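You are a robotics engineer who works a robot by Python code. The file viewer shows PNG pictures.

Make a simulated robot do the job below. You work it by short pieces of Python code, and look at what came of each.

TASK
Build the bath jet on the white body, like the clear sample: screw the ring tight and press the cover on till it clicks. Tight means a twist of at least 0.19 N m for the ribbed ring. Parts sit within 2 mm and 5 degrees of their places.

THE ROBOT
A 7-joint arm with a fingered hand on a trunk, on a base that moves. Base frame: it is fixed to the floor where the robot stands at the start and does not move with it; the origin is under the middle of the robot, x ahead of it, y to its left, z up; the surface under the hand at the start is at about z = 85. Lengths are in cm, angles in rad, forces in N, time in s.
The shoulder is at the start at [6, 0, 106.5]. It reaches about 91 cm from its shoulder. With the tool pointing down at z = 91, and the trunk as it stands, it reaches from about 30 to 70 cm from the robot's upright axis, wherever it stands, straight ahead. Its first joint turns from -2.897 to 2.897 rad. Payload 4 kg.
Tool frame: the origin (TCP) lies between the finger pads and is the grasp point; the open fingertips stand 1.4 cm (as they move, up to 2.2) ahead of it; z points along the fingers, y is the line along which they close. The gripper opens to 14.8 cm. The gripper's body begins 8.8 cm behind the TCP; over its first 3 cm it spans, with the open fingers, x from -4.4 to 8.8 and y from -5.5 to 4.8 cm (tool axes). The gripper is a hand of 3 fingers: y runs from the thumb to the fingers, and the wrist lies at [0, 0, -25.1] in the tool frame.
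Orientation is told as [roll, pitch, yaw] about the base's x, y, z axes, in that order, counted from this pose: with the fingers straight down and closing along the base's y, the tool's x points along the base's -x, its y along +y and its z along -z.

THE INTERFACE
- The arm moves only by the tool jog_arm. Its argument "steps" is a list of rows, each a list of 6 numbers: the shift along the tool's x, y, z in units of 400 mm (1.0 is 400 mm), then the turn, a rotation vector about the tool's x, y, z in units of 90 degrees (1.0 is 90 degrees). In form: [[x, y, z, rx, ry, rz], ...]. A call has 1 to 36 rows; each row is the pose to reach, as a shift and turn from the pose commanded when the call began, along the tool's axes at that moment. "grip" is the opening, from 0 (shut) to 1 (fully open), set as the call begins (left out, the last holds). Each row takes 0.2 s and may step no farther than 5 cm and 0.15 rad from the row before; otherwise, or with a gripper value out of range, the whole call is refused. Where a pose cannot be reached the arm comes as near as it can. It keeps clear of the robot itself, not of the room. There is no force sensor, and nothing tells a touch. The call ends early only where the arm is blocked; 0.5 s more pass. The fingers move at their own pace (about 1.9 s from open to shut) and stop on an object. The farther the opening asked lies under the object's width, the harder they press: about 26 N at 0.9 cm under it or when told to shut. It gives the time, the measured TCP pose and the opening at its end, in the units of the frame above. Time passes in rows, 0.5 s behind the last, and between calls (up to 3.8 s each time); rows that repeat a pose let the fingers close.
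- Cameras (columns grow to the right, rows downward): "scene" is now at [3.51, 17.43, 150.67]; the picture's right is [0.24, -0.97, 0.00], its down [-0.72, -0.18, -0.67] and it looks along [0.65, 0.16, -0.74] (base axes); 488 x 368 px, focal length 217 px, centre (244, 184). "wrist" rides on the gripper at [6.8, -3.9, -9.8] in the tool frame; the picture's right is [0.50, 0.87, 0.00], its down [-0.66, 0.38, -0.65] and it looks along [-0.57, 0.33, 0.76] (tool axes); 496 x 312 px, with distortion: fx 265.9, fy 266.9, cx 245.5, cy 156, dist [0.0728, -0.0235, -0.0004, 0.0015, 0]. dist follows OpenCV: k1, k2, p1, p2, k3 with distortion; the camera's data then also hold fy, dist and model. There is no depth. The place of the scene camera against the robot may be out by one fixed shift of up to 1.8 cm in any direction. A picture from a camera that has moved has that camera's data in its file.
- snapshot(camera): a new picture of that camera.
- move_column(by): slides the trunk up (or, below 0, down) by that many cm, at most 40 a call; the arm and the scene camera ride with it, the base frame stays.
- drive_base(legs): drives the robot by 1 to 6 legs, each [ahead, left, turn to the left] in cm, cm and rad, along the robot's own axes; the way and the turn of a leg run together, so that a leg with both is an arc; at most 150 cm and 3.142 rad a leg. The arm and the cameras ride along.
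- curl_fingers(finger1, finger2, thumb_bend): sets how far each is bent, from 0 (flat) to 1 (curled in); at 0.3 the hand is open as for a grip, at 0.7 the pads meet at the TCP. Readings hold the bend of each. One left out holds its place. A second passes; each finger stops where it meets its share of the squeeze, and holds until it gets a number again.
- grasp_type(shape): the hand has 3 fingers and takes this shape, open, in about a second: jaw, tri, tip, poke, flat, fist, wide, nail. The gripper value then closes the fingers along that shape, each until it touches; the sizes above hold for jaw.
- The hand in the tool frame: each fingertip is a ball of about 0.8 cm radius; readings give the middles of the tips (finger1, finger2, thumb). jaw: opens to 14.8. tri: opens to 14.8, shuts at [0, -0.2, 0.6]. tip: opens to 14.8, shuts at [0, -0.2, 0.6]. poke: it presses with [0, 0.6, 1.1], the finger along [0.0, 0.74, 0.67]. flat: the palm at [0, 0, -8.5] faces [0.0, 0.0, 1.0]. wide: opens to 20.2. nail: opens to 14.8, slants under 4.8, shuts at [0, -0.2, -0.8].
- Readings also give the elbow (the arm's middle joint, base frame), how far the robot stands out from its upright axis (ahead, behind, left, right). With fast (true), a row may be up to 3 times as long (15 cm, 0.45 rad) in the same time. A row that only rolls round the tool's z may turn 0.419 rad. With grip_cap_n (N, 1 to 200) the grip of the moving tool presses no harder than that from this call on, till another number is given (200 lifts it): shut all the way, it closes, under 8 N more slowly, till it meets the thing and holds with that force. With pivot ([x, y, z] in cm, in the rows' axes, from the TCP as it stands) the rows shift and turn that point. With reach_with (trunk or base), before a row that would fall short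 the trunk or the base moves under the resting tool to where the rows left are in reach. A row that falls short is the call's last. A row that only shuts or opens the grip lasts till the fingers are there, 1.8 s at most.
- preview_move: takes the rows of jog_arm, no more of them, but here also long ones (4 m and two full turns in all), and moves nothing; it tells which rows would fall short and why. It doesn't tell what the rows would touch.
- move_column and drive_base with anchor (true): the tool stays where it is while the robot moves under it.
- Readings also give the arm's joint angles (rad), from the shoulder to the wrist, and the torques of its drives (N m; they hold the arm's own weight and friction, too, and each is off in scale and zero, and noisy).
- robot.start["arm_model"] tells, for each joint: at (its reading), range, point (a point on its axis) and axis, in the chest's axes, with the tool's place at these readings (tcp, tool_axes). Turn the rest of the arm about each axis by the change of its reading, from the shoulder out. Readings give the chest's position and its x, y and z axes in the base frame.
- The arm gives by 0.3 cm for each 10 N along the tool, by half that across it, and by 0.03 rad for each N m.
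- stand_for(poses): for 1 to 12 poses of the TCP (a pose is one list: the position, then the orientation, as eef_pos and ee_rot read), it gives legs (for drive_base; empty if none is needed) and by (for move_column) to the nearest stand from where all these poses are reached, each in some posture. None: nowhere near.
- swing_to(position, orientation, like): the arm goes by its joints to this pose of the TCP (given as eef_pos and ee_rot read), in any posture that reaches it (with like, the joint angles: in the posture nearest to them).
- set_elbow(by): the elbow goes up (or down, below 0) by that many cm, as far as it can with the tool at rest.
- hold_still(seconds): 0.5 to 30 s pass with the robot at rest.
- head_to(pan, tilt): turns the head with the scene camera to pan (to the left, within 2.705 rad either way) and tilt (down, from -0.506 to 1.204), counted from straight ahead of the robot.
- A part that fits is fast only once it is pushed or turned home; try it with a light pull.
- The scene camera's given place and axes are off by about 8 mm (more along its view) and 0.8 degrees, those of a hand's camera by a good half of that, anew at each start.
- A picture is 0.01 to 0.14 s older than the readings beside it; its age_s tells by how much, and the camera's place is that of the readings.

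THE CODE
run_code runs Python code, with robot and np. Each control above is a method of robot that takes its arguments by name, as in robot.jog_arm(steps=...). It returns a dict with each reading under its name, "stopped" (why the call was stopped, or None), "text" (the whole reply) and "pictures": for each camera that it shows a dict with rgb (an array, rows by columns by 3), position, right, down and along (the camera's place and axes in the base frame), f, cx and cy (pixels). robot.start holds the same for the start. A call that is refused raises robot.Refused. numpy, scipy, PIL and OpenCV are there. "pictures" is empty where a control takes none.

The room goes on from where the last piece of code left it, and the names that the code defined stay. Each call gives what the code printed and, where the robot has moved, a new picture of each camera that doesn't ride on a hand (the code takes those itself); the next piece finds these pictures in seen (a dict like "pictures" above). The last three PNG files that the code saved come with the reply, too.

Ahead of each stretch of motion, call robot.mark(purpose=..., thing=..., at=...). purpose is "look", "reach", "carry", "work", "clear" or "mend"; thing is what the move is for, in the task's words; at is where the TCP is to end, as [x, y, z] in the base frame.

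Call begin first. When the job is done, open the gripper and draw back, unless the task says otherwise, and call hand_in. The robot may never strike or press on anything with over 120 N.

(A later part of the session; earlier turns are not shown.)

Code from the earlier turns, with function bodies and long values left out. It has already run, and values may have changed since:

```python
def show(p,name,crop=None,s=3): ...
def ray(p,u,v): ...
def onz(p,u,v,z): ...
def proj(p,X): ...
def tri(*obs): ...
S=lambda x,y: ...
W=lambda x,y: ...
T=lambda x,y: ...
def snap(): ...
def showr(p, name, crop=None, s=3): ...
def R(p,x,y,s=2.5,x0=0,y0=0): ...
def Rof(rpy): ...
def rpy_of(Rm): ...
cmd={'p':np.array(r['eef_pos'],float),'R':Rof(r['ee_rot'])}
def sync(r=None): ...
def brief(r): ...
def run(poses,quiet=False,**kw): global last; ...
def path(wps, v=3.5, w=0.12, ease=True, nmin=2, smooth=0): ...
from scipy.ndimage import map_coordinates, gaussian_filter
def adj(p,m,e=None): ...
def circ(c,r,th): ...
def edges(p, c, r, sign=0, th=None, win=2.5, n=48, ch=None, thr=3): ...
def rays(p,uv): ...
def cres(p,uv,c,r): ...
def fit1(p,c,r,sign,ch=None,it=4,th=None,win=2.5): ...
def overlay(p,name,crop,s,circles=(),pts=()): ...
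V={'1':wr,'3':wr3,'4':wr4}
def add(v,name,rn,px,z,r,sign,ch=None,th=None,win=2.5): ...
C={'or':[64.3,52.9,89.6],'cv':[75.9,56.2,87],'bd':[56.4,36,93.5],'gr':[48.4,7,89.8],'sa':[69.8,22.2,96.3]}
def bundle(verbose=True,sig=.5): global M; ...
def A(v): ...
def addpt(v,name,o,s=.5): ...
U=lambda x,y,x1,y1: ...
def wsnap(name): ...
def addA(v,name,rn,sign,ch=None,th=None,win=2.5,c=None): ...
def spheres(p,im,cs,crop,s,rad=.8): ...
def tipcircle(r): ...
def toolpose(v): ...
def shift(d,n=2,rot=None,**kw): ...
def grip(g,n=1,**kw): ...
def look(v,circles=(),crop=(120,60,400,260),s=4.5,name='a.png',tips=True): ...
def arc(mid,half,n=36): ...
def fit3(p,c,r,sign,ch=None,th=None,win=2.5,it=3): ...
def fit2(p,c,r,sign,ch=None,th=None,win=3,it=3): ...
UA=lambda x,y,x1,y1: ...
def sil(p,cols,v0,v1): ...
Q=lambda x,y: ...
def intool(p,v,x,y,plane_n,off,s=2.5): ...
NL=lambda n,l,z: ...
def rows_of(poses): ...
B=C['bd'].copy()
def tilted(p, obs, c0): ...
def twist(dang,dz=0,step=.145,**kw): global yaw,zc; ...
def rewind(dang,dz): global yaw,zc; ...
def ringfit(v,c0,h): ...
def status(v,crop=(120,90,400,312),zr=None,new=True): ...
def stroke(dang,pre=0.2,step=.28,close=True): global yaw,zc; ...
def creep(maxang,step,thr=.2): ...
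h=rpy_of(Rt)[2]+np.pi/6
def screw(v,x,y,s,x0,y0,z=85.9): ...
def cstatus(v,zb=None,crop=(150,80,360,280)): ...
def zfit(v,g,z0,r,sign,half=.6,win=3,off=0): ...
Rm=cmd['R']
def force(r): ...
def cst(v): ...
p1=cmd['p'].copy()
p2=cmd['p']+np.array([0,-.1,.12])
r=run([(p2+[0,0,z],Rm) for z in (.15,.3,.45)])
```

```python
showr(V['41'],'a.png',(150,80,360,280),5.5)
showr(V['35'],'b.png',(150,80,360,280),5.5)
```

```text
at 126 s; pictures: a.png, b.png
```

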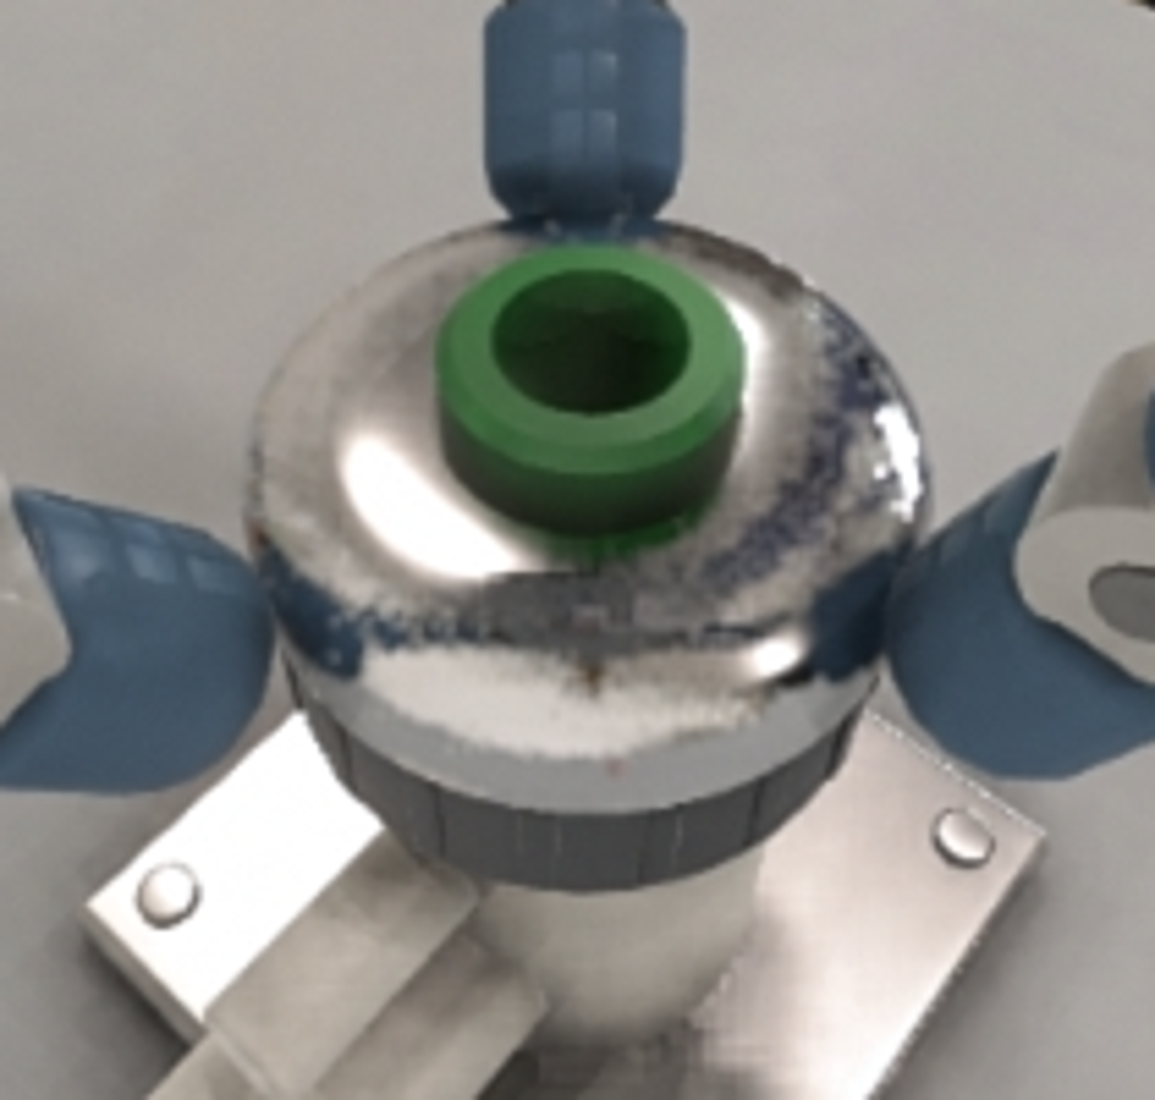

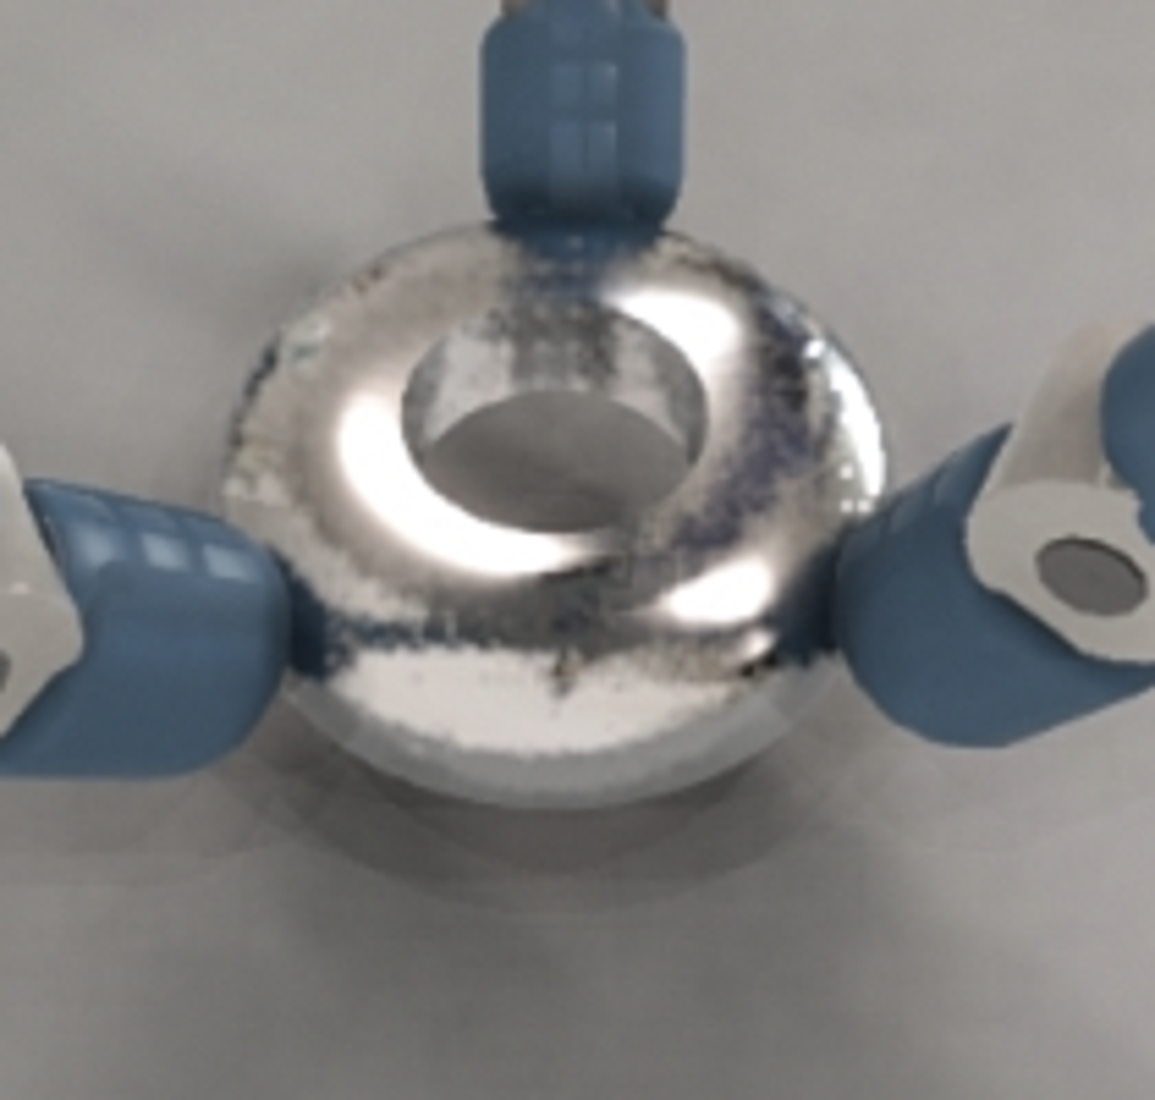

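```python
p3=cmd['p']+np.array([0,-.03,-.7])
r=run([(cmd['p'].copy(),Rm),(cmd['p']+[0,0,-.35],Rm),(p3,Rm)],grip=0.44)
r=grip(0,grip_cap_n=8)
print(r['fingertips'],tipcircle(r));print('force est',force(r))
cst('43');showr(V['43'],'b.png',(150,80,360,280),5.5)
```

```text
t 127.3 pos [56.48, 36.39, 94.6] rot [0.0, -0.005, -2.664] w 6.45 stop None
  q [-0.426, 0.061, -0.119, 1.948, 0.01, 1.136, 1.395] tau [0.27, -8.06, 0.62, -6.35, -0.02, -0.13, 0.04] chest [15.86, 25.11, 96.6]
t 129.0 pos [56.49, 36.39, 94.57] rot [0.0, -0.003, -2.664] w 5.26 stop None
  q [-0.426, 0.061, -0.119, 1.948, 0.009, 1.134, 1.395] tau [0.16, -8.2, 0.64, -7.52, 0.05, 0.01, 0.03] chest [15.87, 25.11, 96.6]
[[2.94, 1.7, 0.59], [-2.97, 1.64, 0.68], [-0.02, -3.37, 0.62]] (array([0.  , 0.02]), 3.39, array([0.59, 0.68, 0.62]))
force est (-0.8, -2.6)
43 tool [56.49 36.37 94.56] green [56.45 36.33 95.6 ] 0.1 cover bottom (np.float64(93.33), 0.28, 36) ring bottom (np.float64(91.53), 0.39, 36) diff 1.8
at 129 s; pictures: scene, a.png, b.png
```

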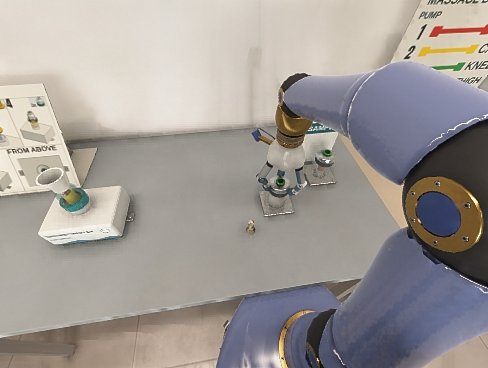

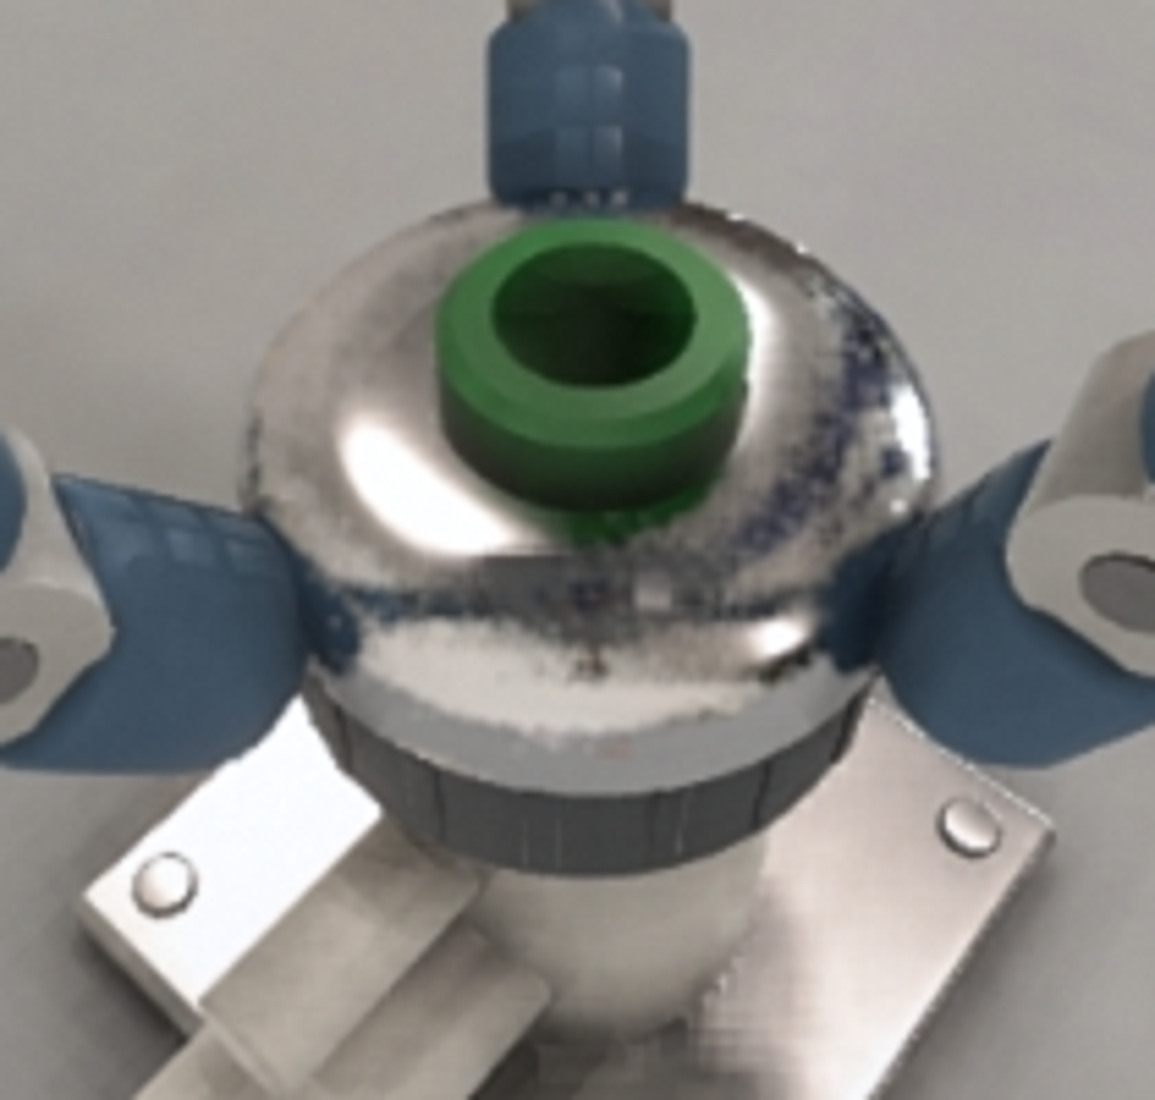

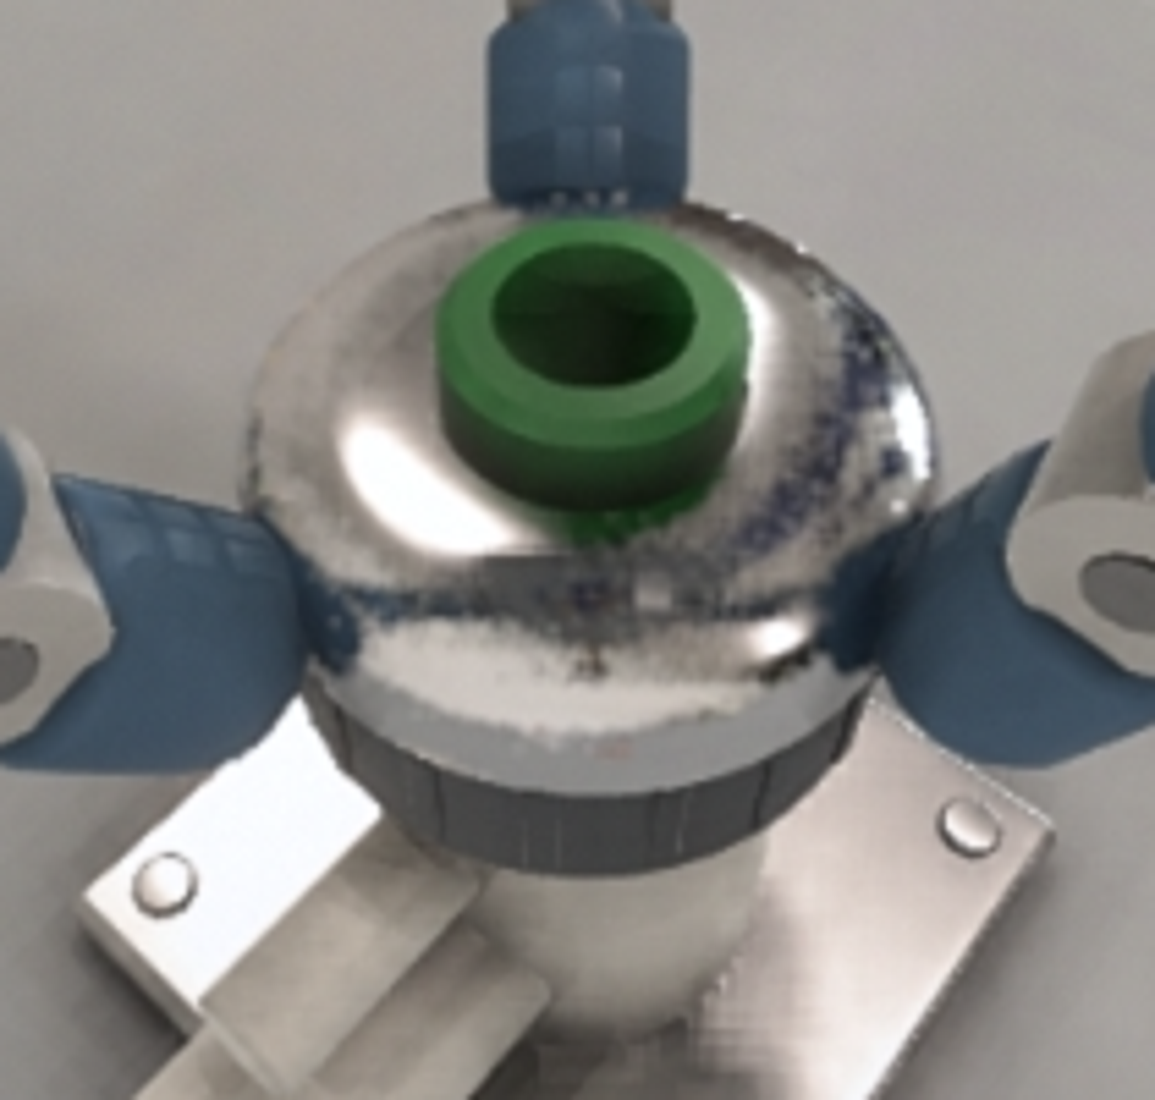

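```python
p3=cmd['p'].copy()
r=run([(p3+[0,0,z],Rm) for z in (.15,.3)])
print(r['fingertips'],tipcircle(r));print('force est',force(r))
cst('44')
```

```text
t 129.9 pos [56.54, 36.46, 95.05] rot [0.0, -0.003, -2.662] w 5.3 stop None
  q [-0.426, 0.058, -0.119, 1.937, 0.009, 1.148, 1.395] tau [0.16, -8.38, 0.62, -6.89, -0.01, 0.0, 0.03] chest [15.86, 25.11, 96.61]
[[2.94, 1.7, 0.59], [-2.97, 1.64, 0.68], [-0.02, -3.37, 0.62]] (array([0.  , 0.02]), 3.39, array([0.59, 0.68, 0.62]))
force est (-1.3, -0.7)
44 tool [56.47 36.38 94.88] green [56.44 36.33 95.46] 0.09 cover bottom (np.float64(93.52), 0.9, 3) ring bottom (np.float64(91.75), 0.38, 34) diff 1.77
at 130 s; pictures: scene, a.png
```

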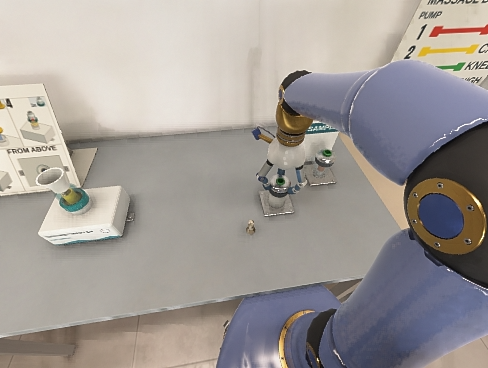

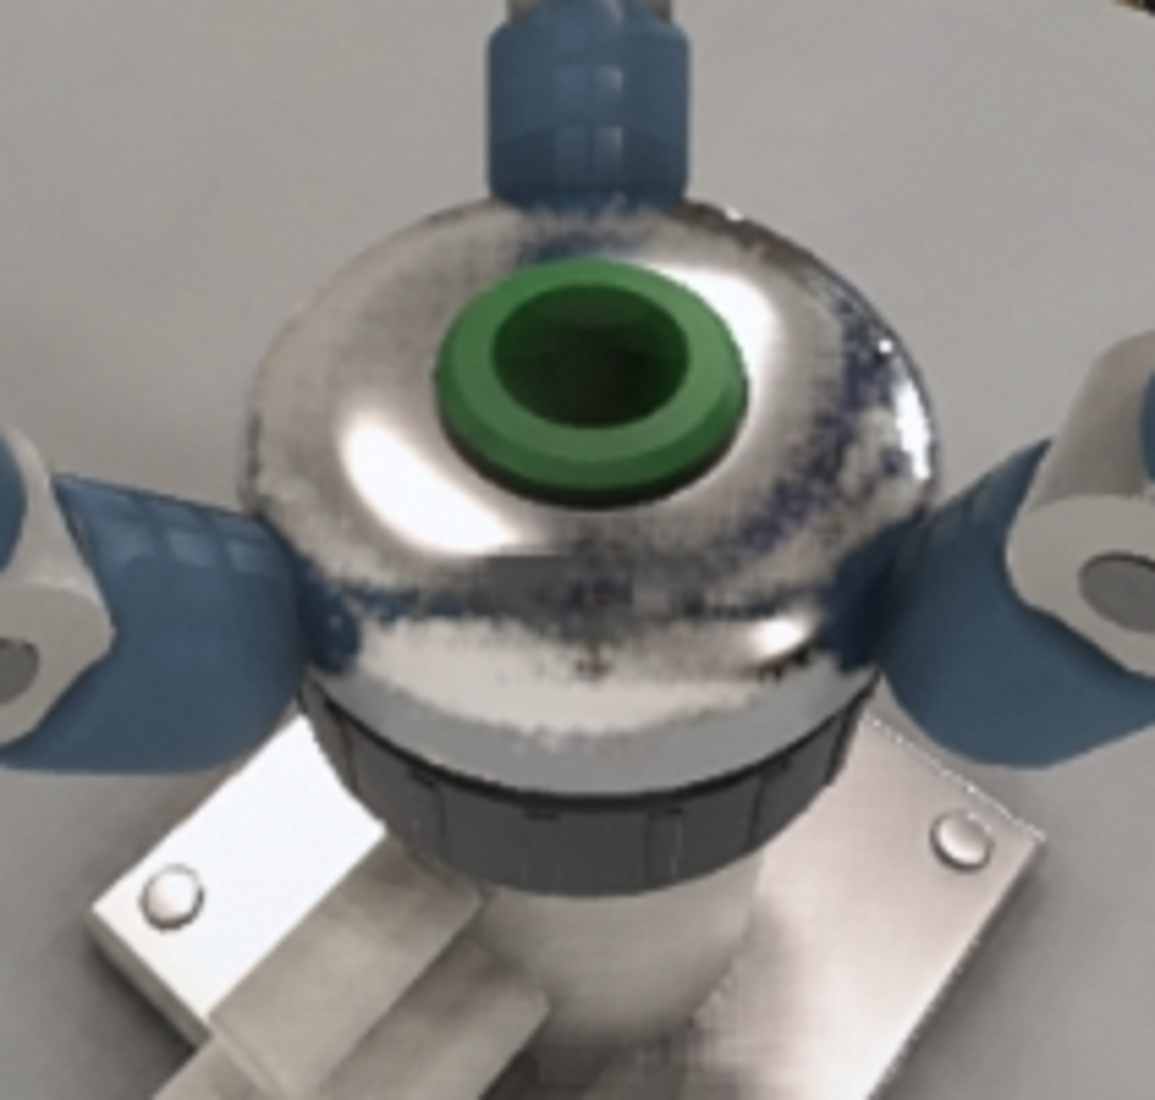

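```python
def gap(v,z0=None):
    p=A(v);a,Rt=toolpose(v)
    g=fit1(p,[B[0],B[1],95.54],.79,1,win=5)[0]
    rb,uv,e=fit2(p,[g[0],g[1],91.75],2.82,1,th=arc(h+np.pi+.25,.4),win=4,it=4)
    # cover's lower edge: lowest bright-to-dark step above the ring's lower edge
    im=gaussian_filter(p['rgb'].astype(float).mean(2),.5);zs=np.arange(93.0,94.4,.01);th=arc(h+np.pi,.45,25)
    prof=np.array([map_coordinates(im,proj(p,circ([rb[0],rb[1],z],2.95,th))[:,::-1].T,order=3).mean() for z in zs])
    dpr=np.gradient(prof);lo=prof[:5].mean();k=np.argmax(prof>lo+22);k=k-10+np.argmax(dpr[max(k-10,0):k+20]) if k>=10 else k
    return round(zs[k]-91.75,2)
print({v:gap(v) for v in ('37','38','39','40','41','42','43','44')})
robot.mark(purpose='work',thing='cover',at=[56.45,36.35,94.4])
log=[]
def step(dz,v):
    r=run([(cmd['p']+[0,0,dz],Rm)],quiet=True);wsnap(v)
    print(v,'cmd',round(cmd['p'][2],2),'z',r['eef_pos'][2],round(toolpose(v)[0][2],2),'F',force(r),'gap',gap(v),tipcircle(r),r['joint torques'])
    return r
step(-.25,'45');step(-.15,'46');step(-.15,'47')
showr(V['47'],'a.png',(150,80,360,280),5.5)
```

```text
{'37': np.float64(1.76), '38': np.float64(1.77), '39': np.float64(1.78), '40': np.float64(1.75), '41': np.float64(1.76), '42': np.float64(1.76), '43': np.float64(1.76), '44': np.float64(2.17)}
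45 cmd 94.67 z 94.76 94.68 F (-0.0, 0.6) gap 1.88 (array([0.  , 0.02]), 3.39, array([0.59, 0.68, 0.62])) [0.25, -7.91, 0.53, -6.44, -0.01, -0.12, 0.02]
46 cmd 94.52 z 94.53 94.66 F (3.4, 2.8) gap 1.84 (array([0.  , 0.02]), 3.39, array([0.59, 0.68, 0.62])) [0.12, -6.68, 0.67, -5.72, 0.05, -0.08, 0.02]
47 cmd 94.37 z 94.46 94.49 F (3.3, 2.8) gap 1.76 (array([-0.02,  0.  ]), 3.37, array([0.62, 0.68, 0.62])) [0.11, -6.72, 0.63, -5.72, 0.06, -0.27, 0.0]
at 132 s; pictures: scene, a.png
```

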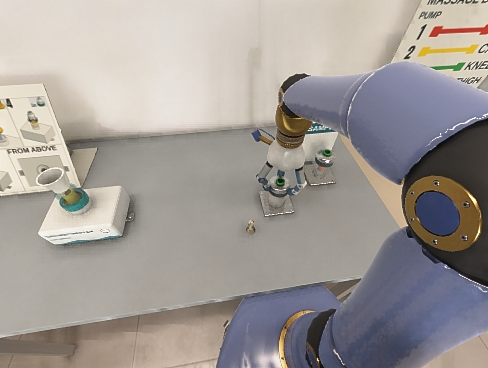

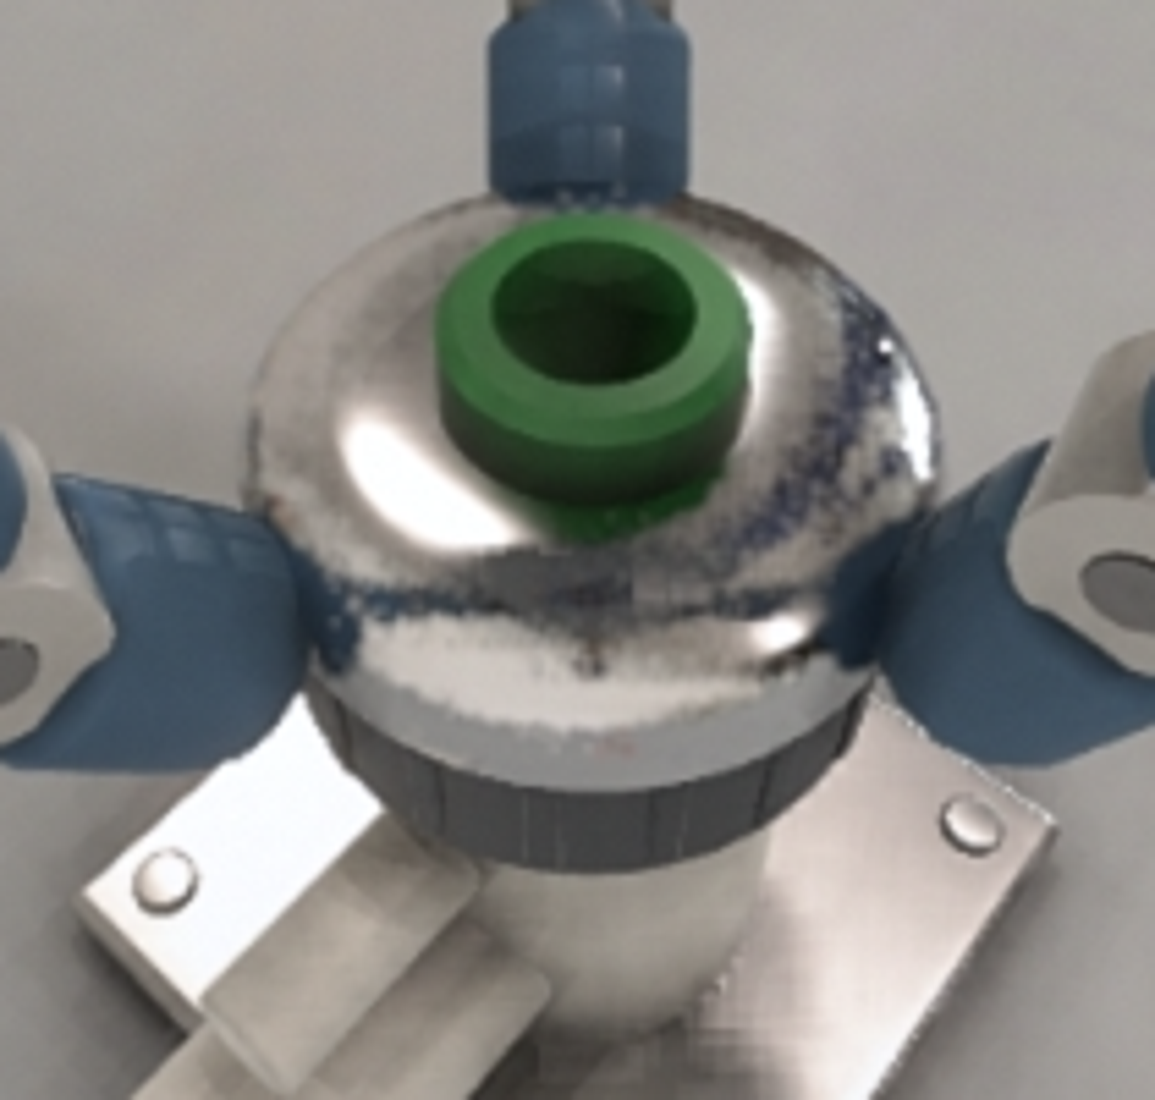

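```python
p4=cmd['p'].copy()
r=run([(p4+[0,0,-z],Rm) for z in (.25,.5,.5)],quiet=True);wsnap('48');print('pressed F',force(r),'gap',gap('48'),tipcircle(r),r['eef_pos'])
r=run([(p4+[0,0,z],Rm) for z in (-.2,.05,.2)],quiet=True);wsnap('49');print('pull F',force(r),'gap',gap('49'),tipcircle(r),r['eef_pos'],r['joint torques'])
showr(V['49'],'a.png',(150,80,360,280),5.5)
```

```text
pressed F (11.5, 10.1) gap 1.75 (array([-0.03, -0.1 ]), 3.41, array([0.44, 0.68, 0.48])) [56.43, 36.38, 94.48]
pull F (-0.9, -0.3) gap 1.77 (array([ 0.04, -0.05]), 3.46, array([0.67, 0.68, 0.48])) [56.64, 36.41, 94.5] [0.16, -8.23, 0.68, -6.74, -0.01, -0.22, 0.02]
at 134 s; pictures: scene, a.png
```

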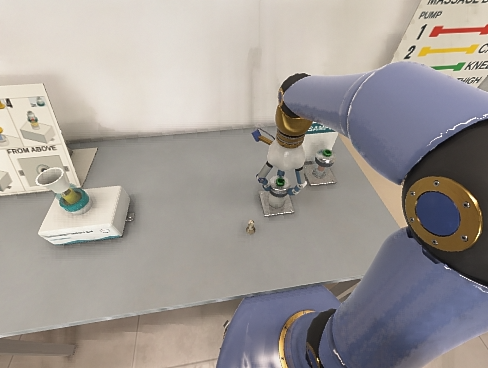

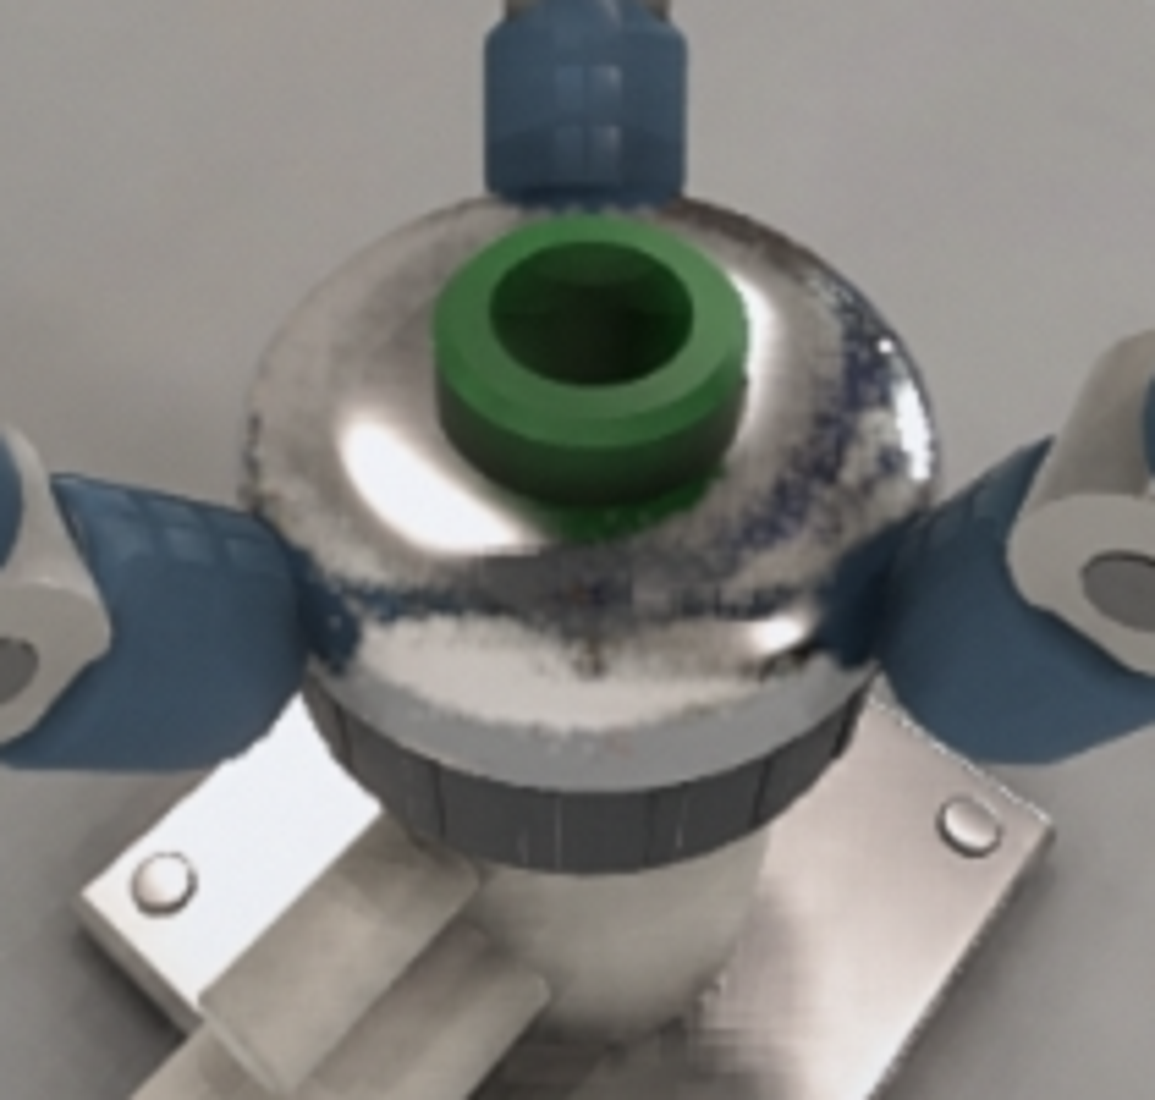

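```python
step(.12,'50')
showr(V['50'],'a.png',(150,80,360,280),5.5)
```

```text
50 cmd 94.69 z 94.54 94.51 F (-5.1, -3.7) gap 1.78 (array([ 0.04, -0.05]), 3.46, array([0.67, 0.68, 0.48])) [0.16, -9.73, 0.65, -7.87, 0.03, -0.23, 0.0]
at 134 s; pictures: scene, a.png
```

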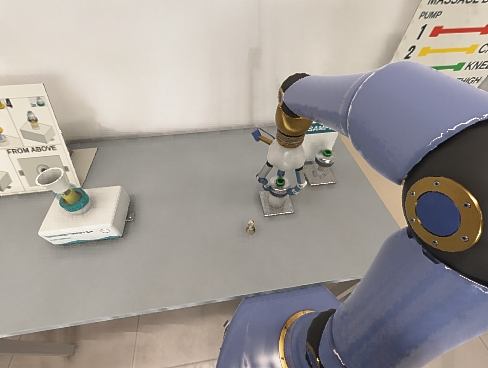

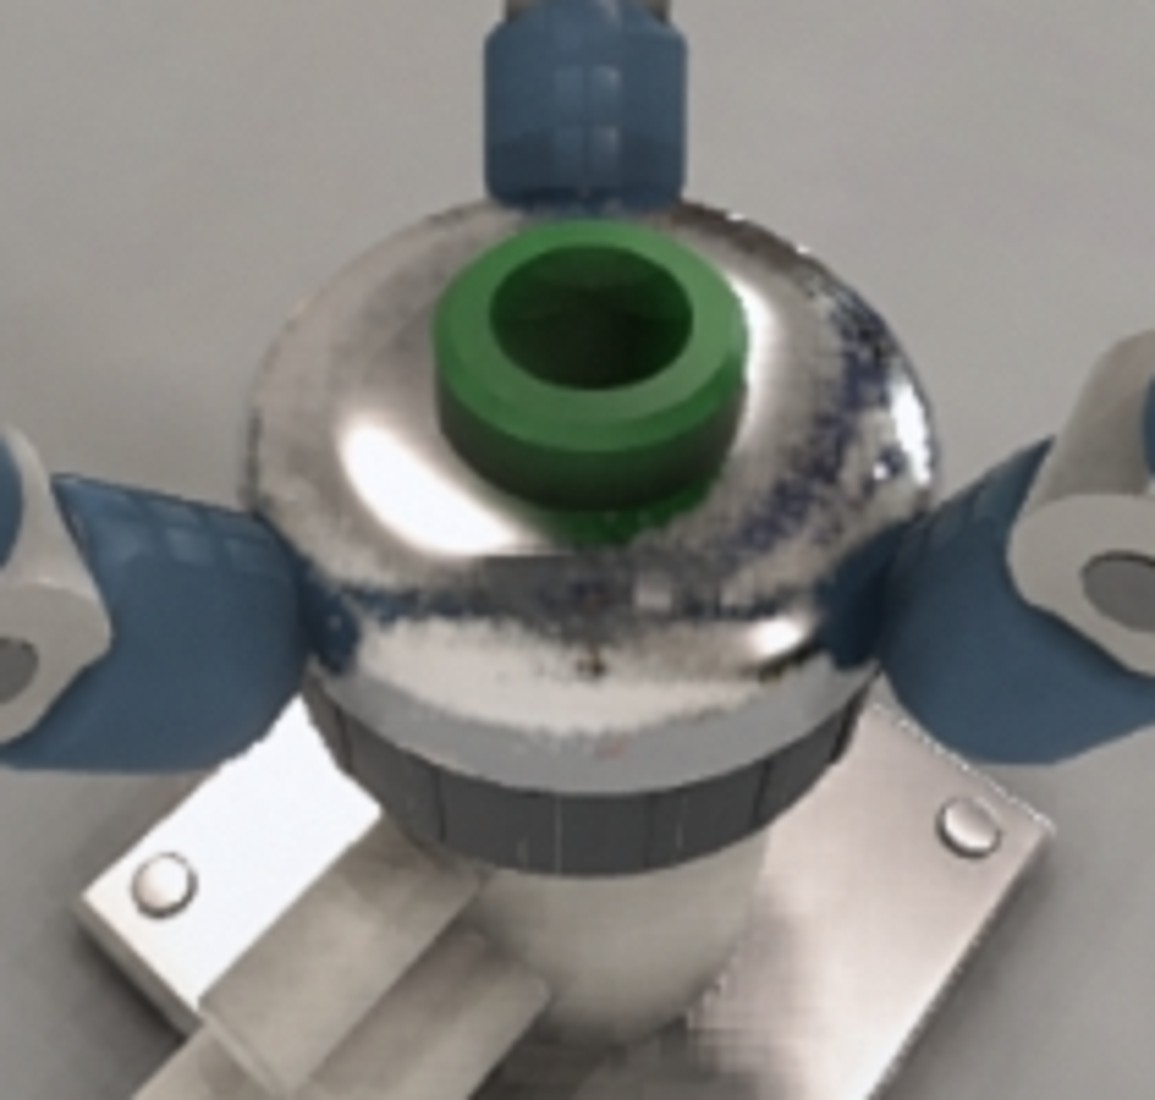

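```python
r=run([(cmd['p']+[0,0,-.3],Rm)],quiet=True);print(force(r))
robot.mark(purpose='clear',thing='bath jet',at=[60,51,105])
p5=cmd['p'].copy()
ps=[(p5,Rm)]*3+path([(p5+[0,0,7],Rm),([58,43,104.5],[0,0,-2.45]),([60,51,105],[0,0,-2.2])],v=3,smooth=1)
r=run(ps,grip=1.0,grip_cap_n=200)
wsnap('51');p=A('51')
showr(p,'a.png',None,2.5)
for nm,c0 in (('built',[56.44,36.33,95.52]),('sample',C['sa'])):
    g,uv,e=fit3(p,c0,.79,1,win=2.5);g2=fit1(p,[c0[0],c0[1],95.53],.79,1,win=2.5)[0]
    print(nm,g.round(2),g2.round(2),'cover bottom',zfit('51',g2,93.45,2.95,-1,win=2),'ring bottom',zfit('51',g2,91.7,2.82,1,win=2))
u=proj(p,[[56.44,36.33,92],[*C['sa'][:2],92]]);print(495-u[:,0],311-u[:,1])
x,y=int(495-u[0,0]),int(311-u[0,1]);showr(p,'b.png',(max(x-130,0),max(y-100,0),x+60,y+60),6)
```

```text
(2.3, 1.2)
t 139.4 pos [59.93, 50.84, 105.02] rot [-0.006, -0.002, -2.204] w 14.6 stop None
  q [-0.56, 0.309, 0.042, 1.297, -0.009, 1.538, 1.234] tau [0.58, -12.19, 0.67, -6.57, 0.08, -0.15, -0.01] chest [15.84, 25.13, 96.67]
built [56.37 35.99 95.18] [56.46 36.41 95.53] cover bottom (np.float64(93.4), 0.16, 36) ring bottom (np.float64(91.69), 0.15, 36)
sample [69.77 24.   96.21] [70.09 22.67 95.53] cover bottom (np.float64(93.37), 0.16, 36) ring bottom (np.float64(91.66), 0.11, 36)
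[267.89197205 162.31119027] [130.10129477  71.29629428]
at 139 s; pictures: scene, a.png, b.png
```

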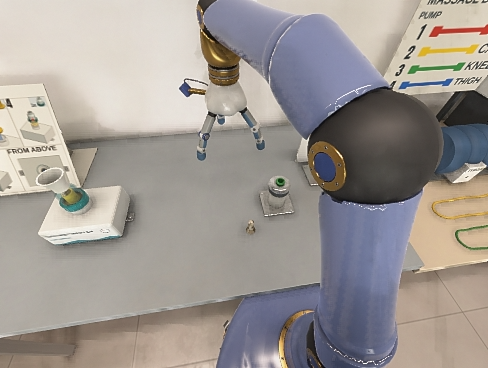

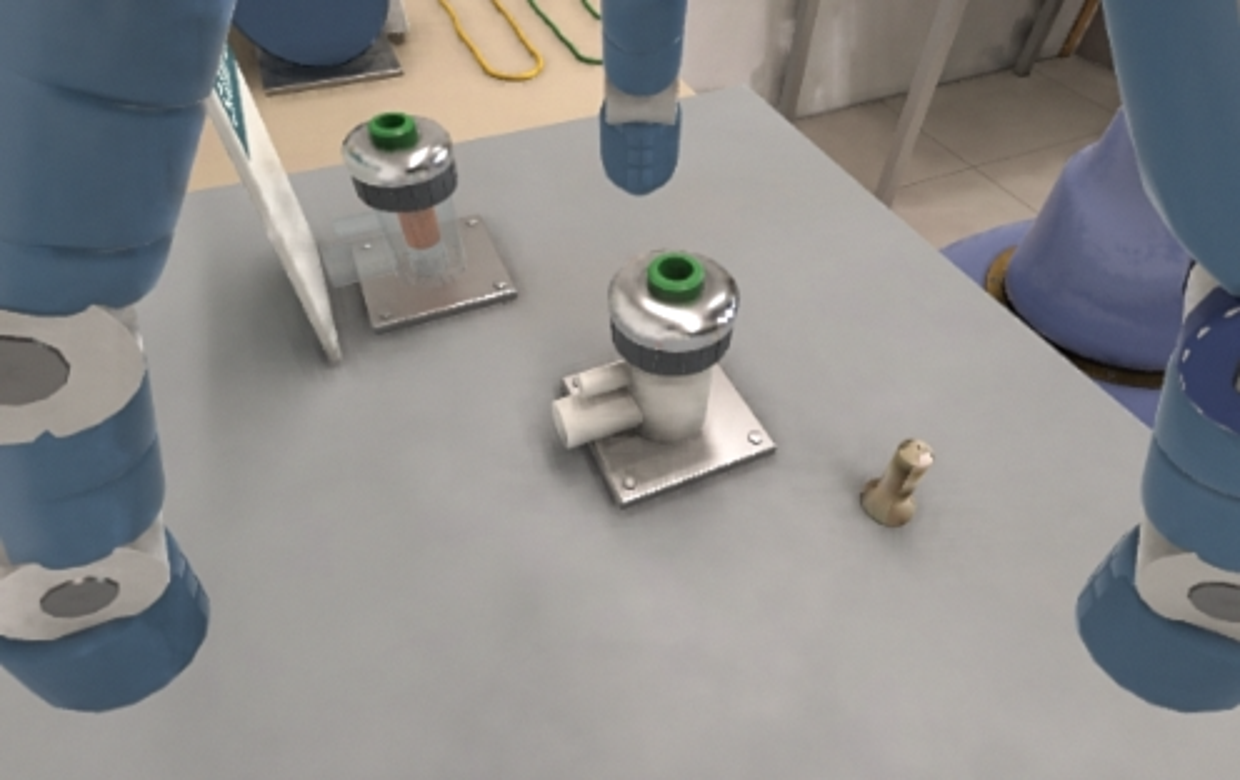

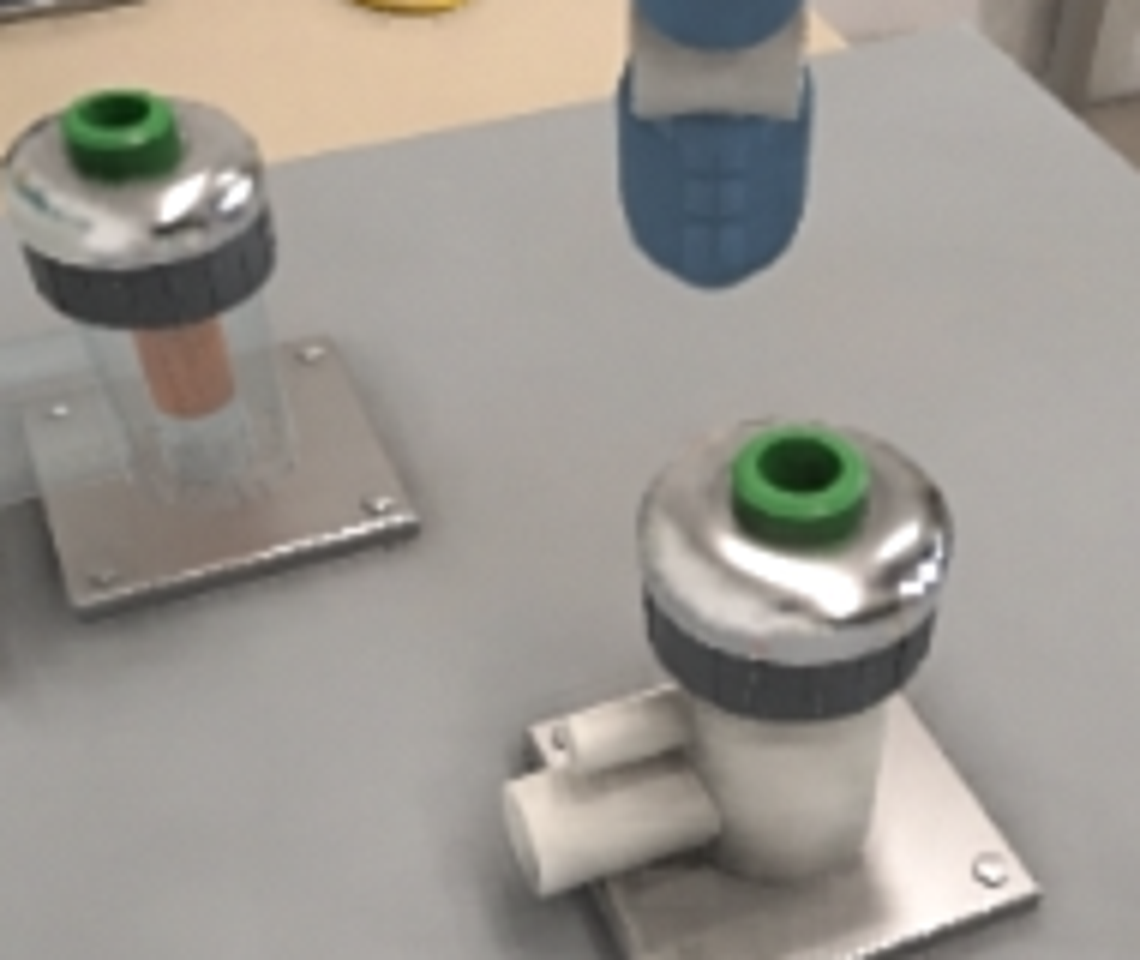

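Request:
hand_in()

```text
Handed in.
```

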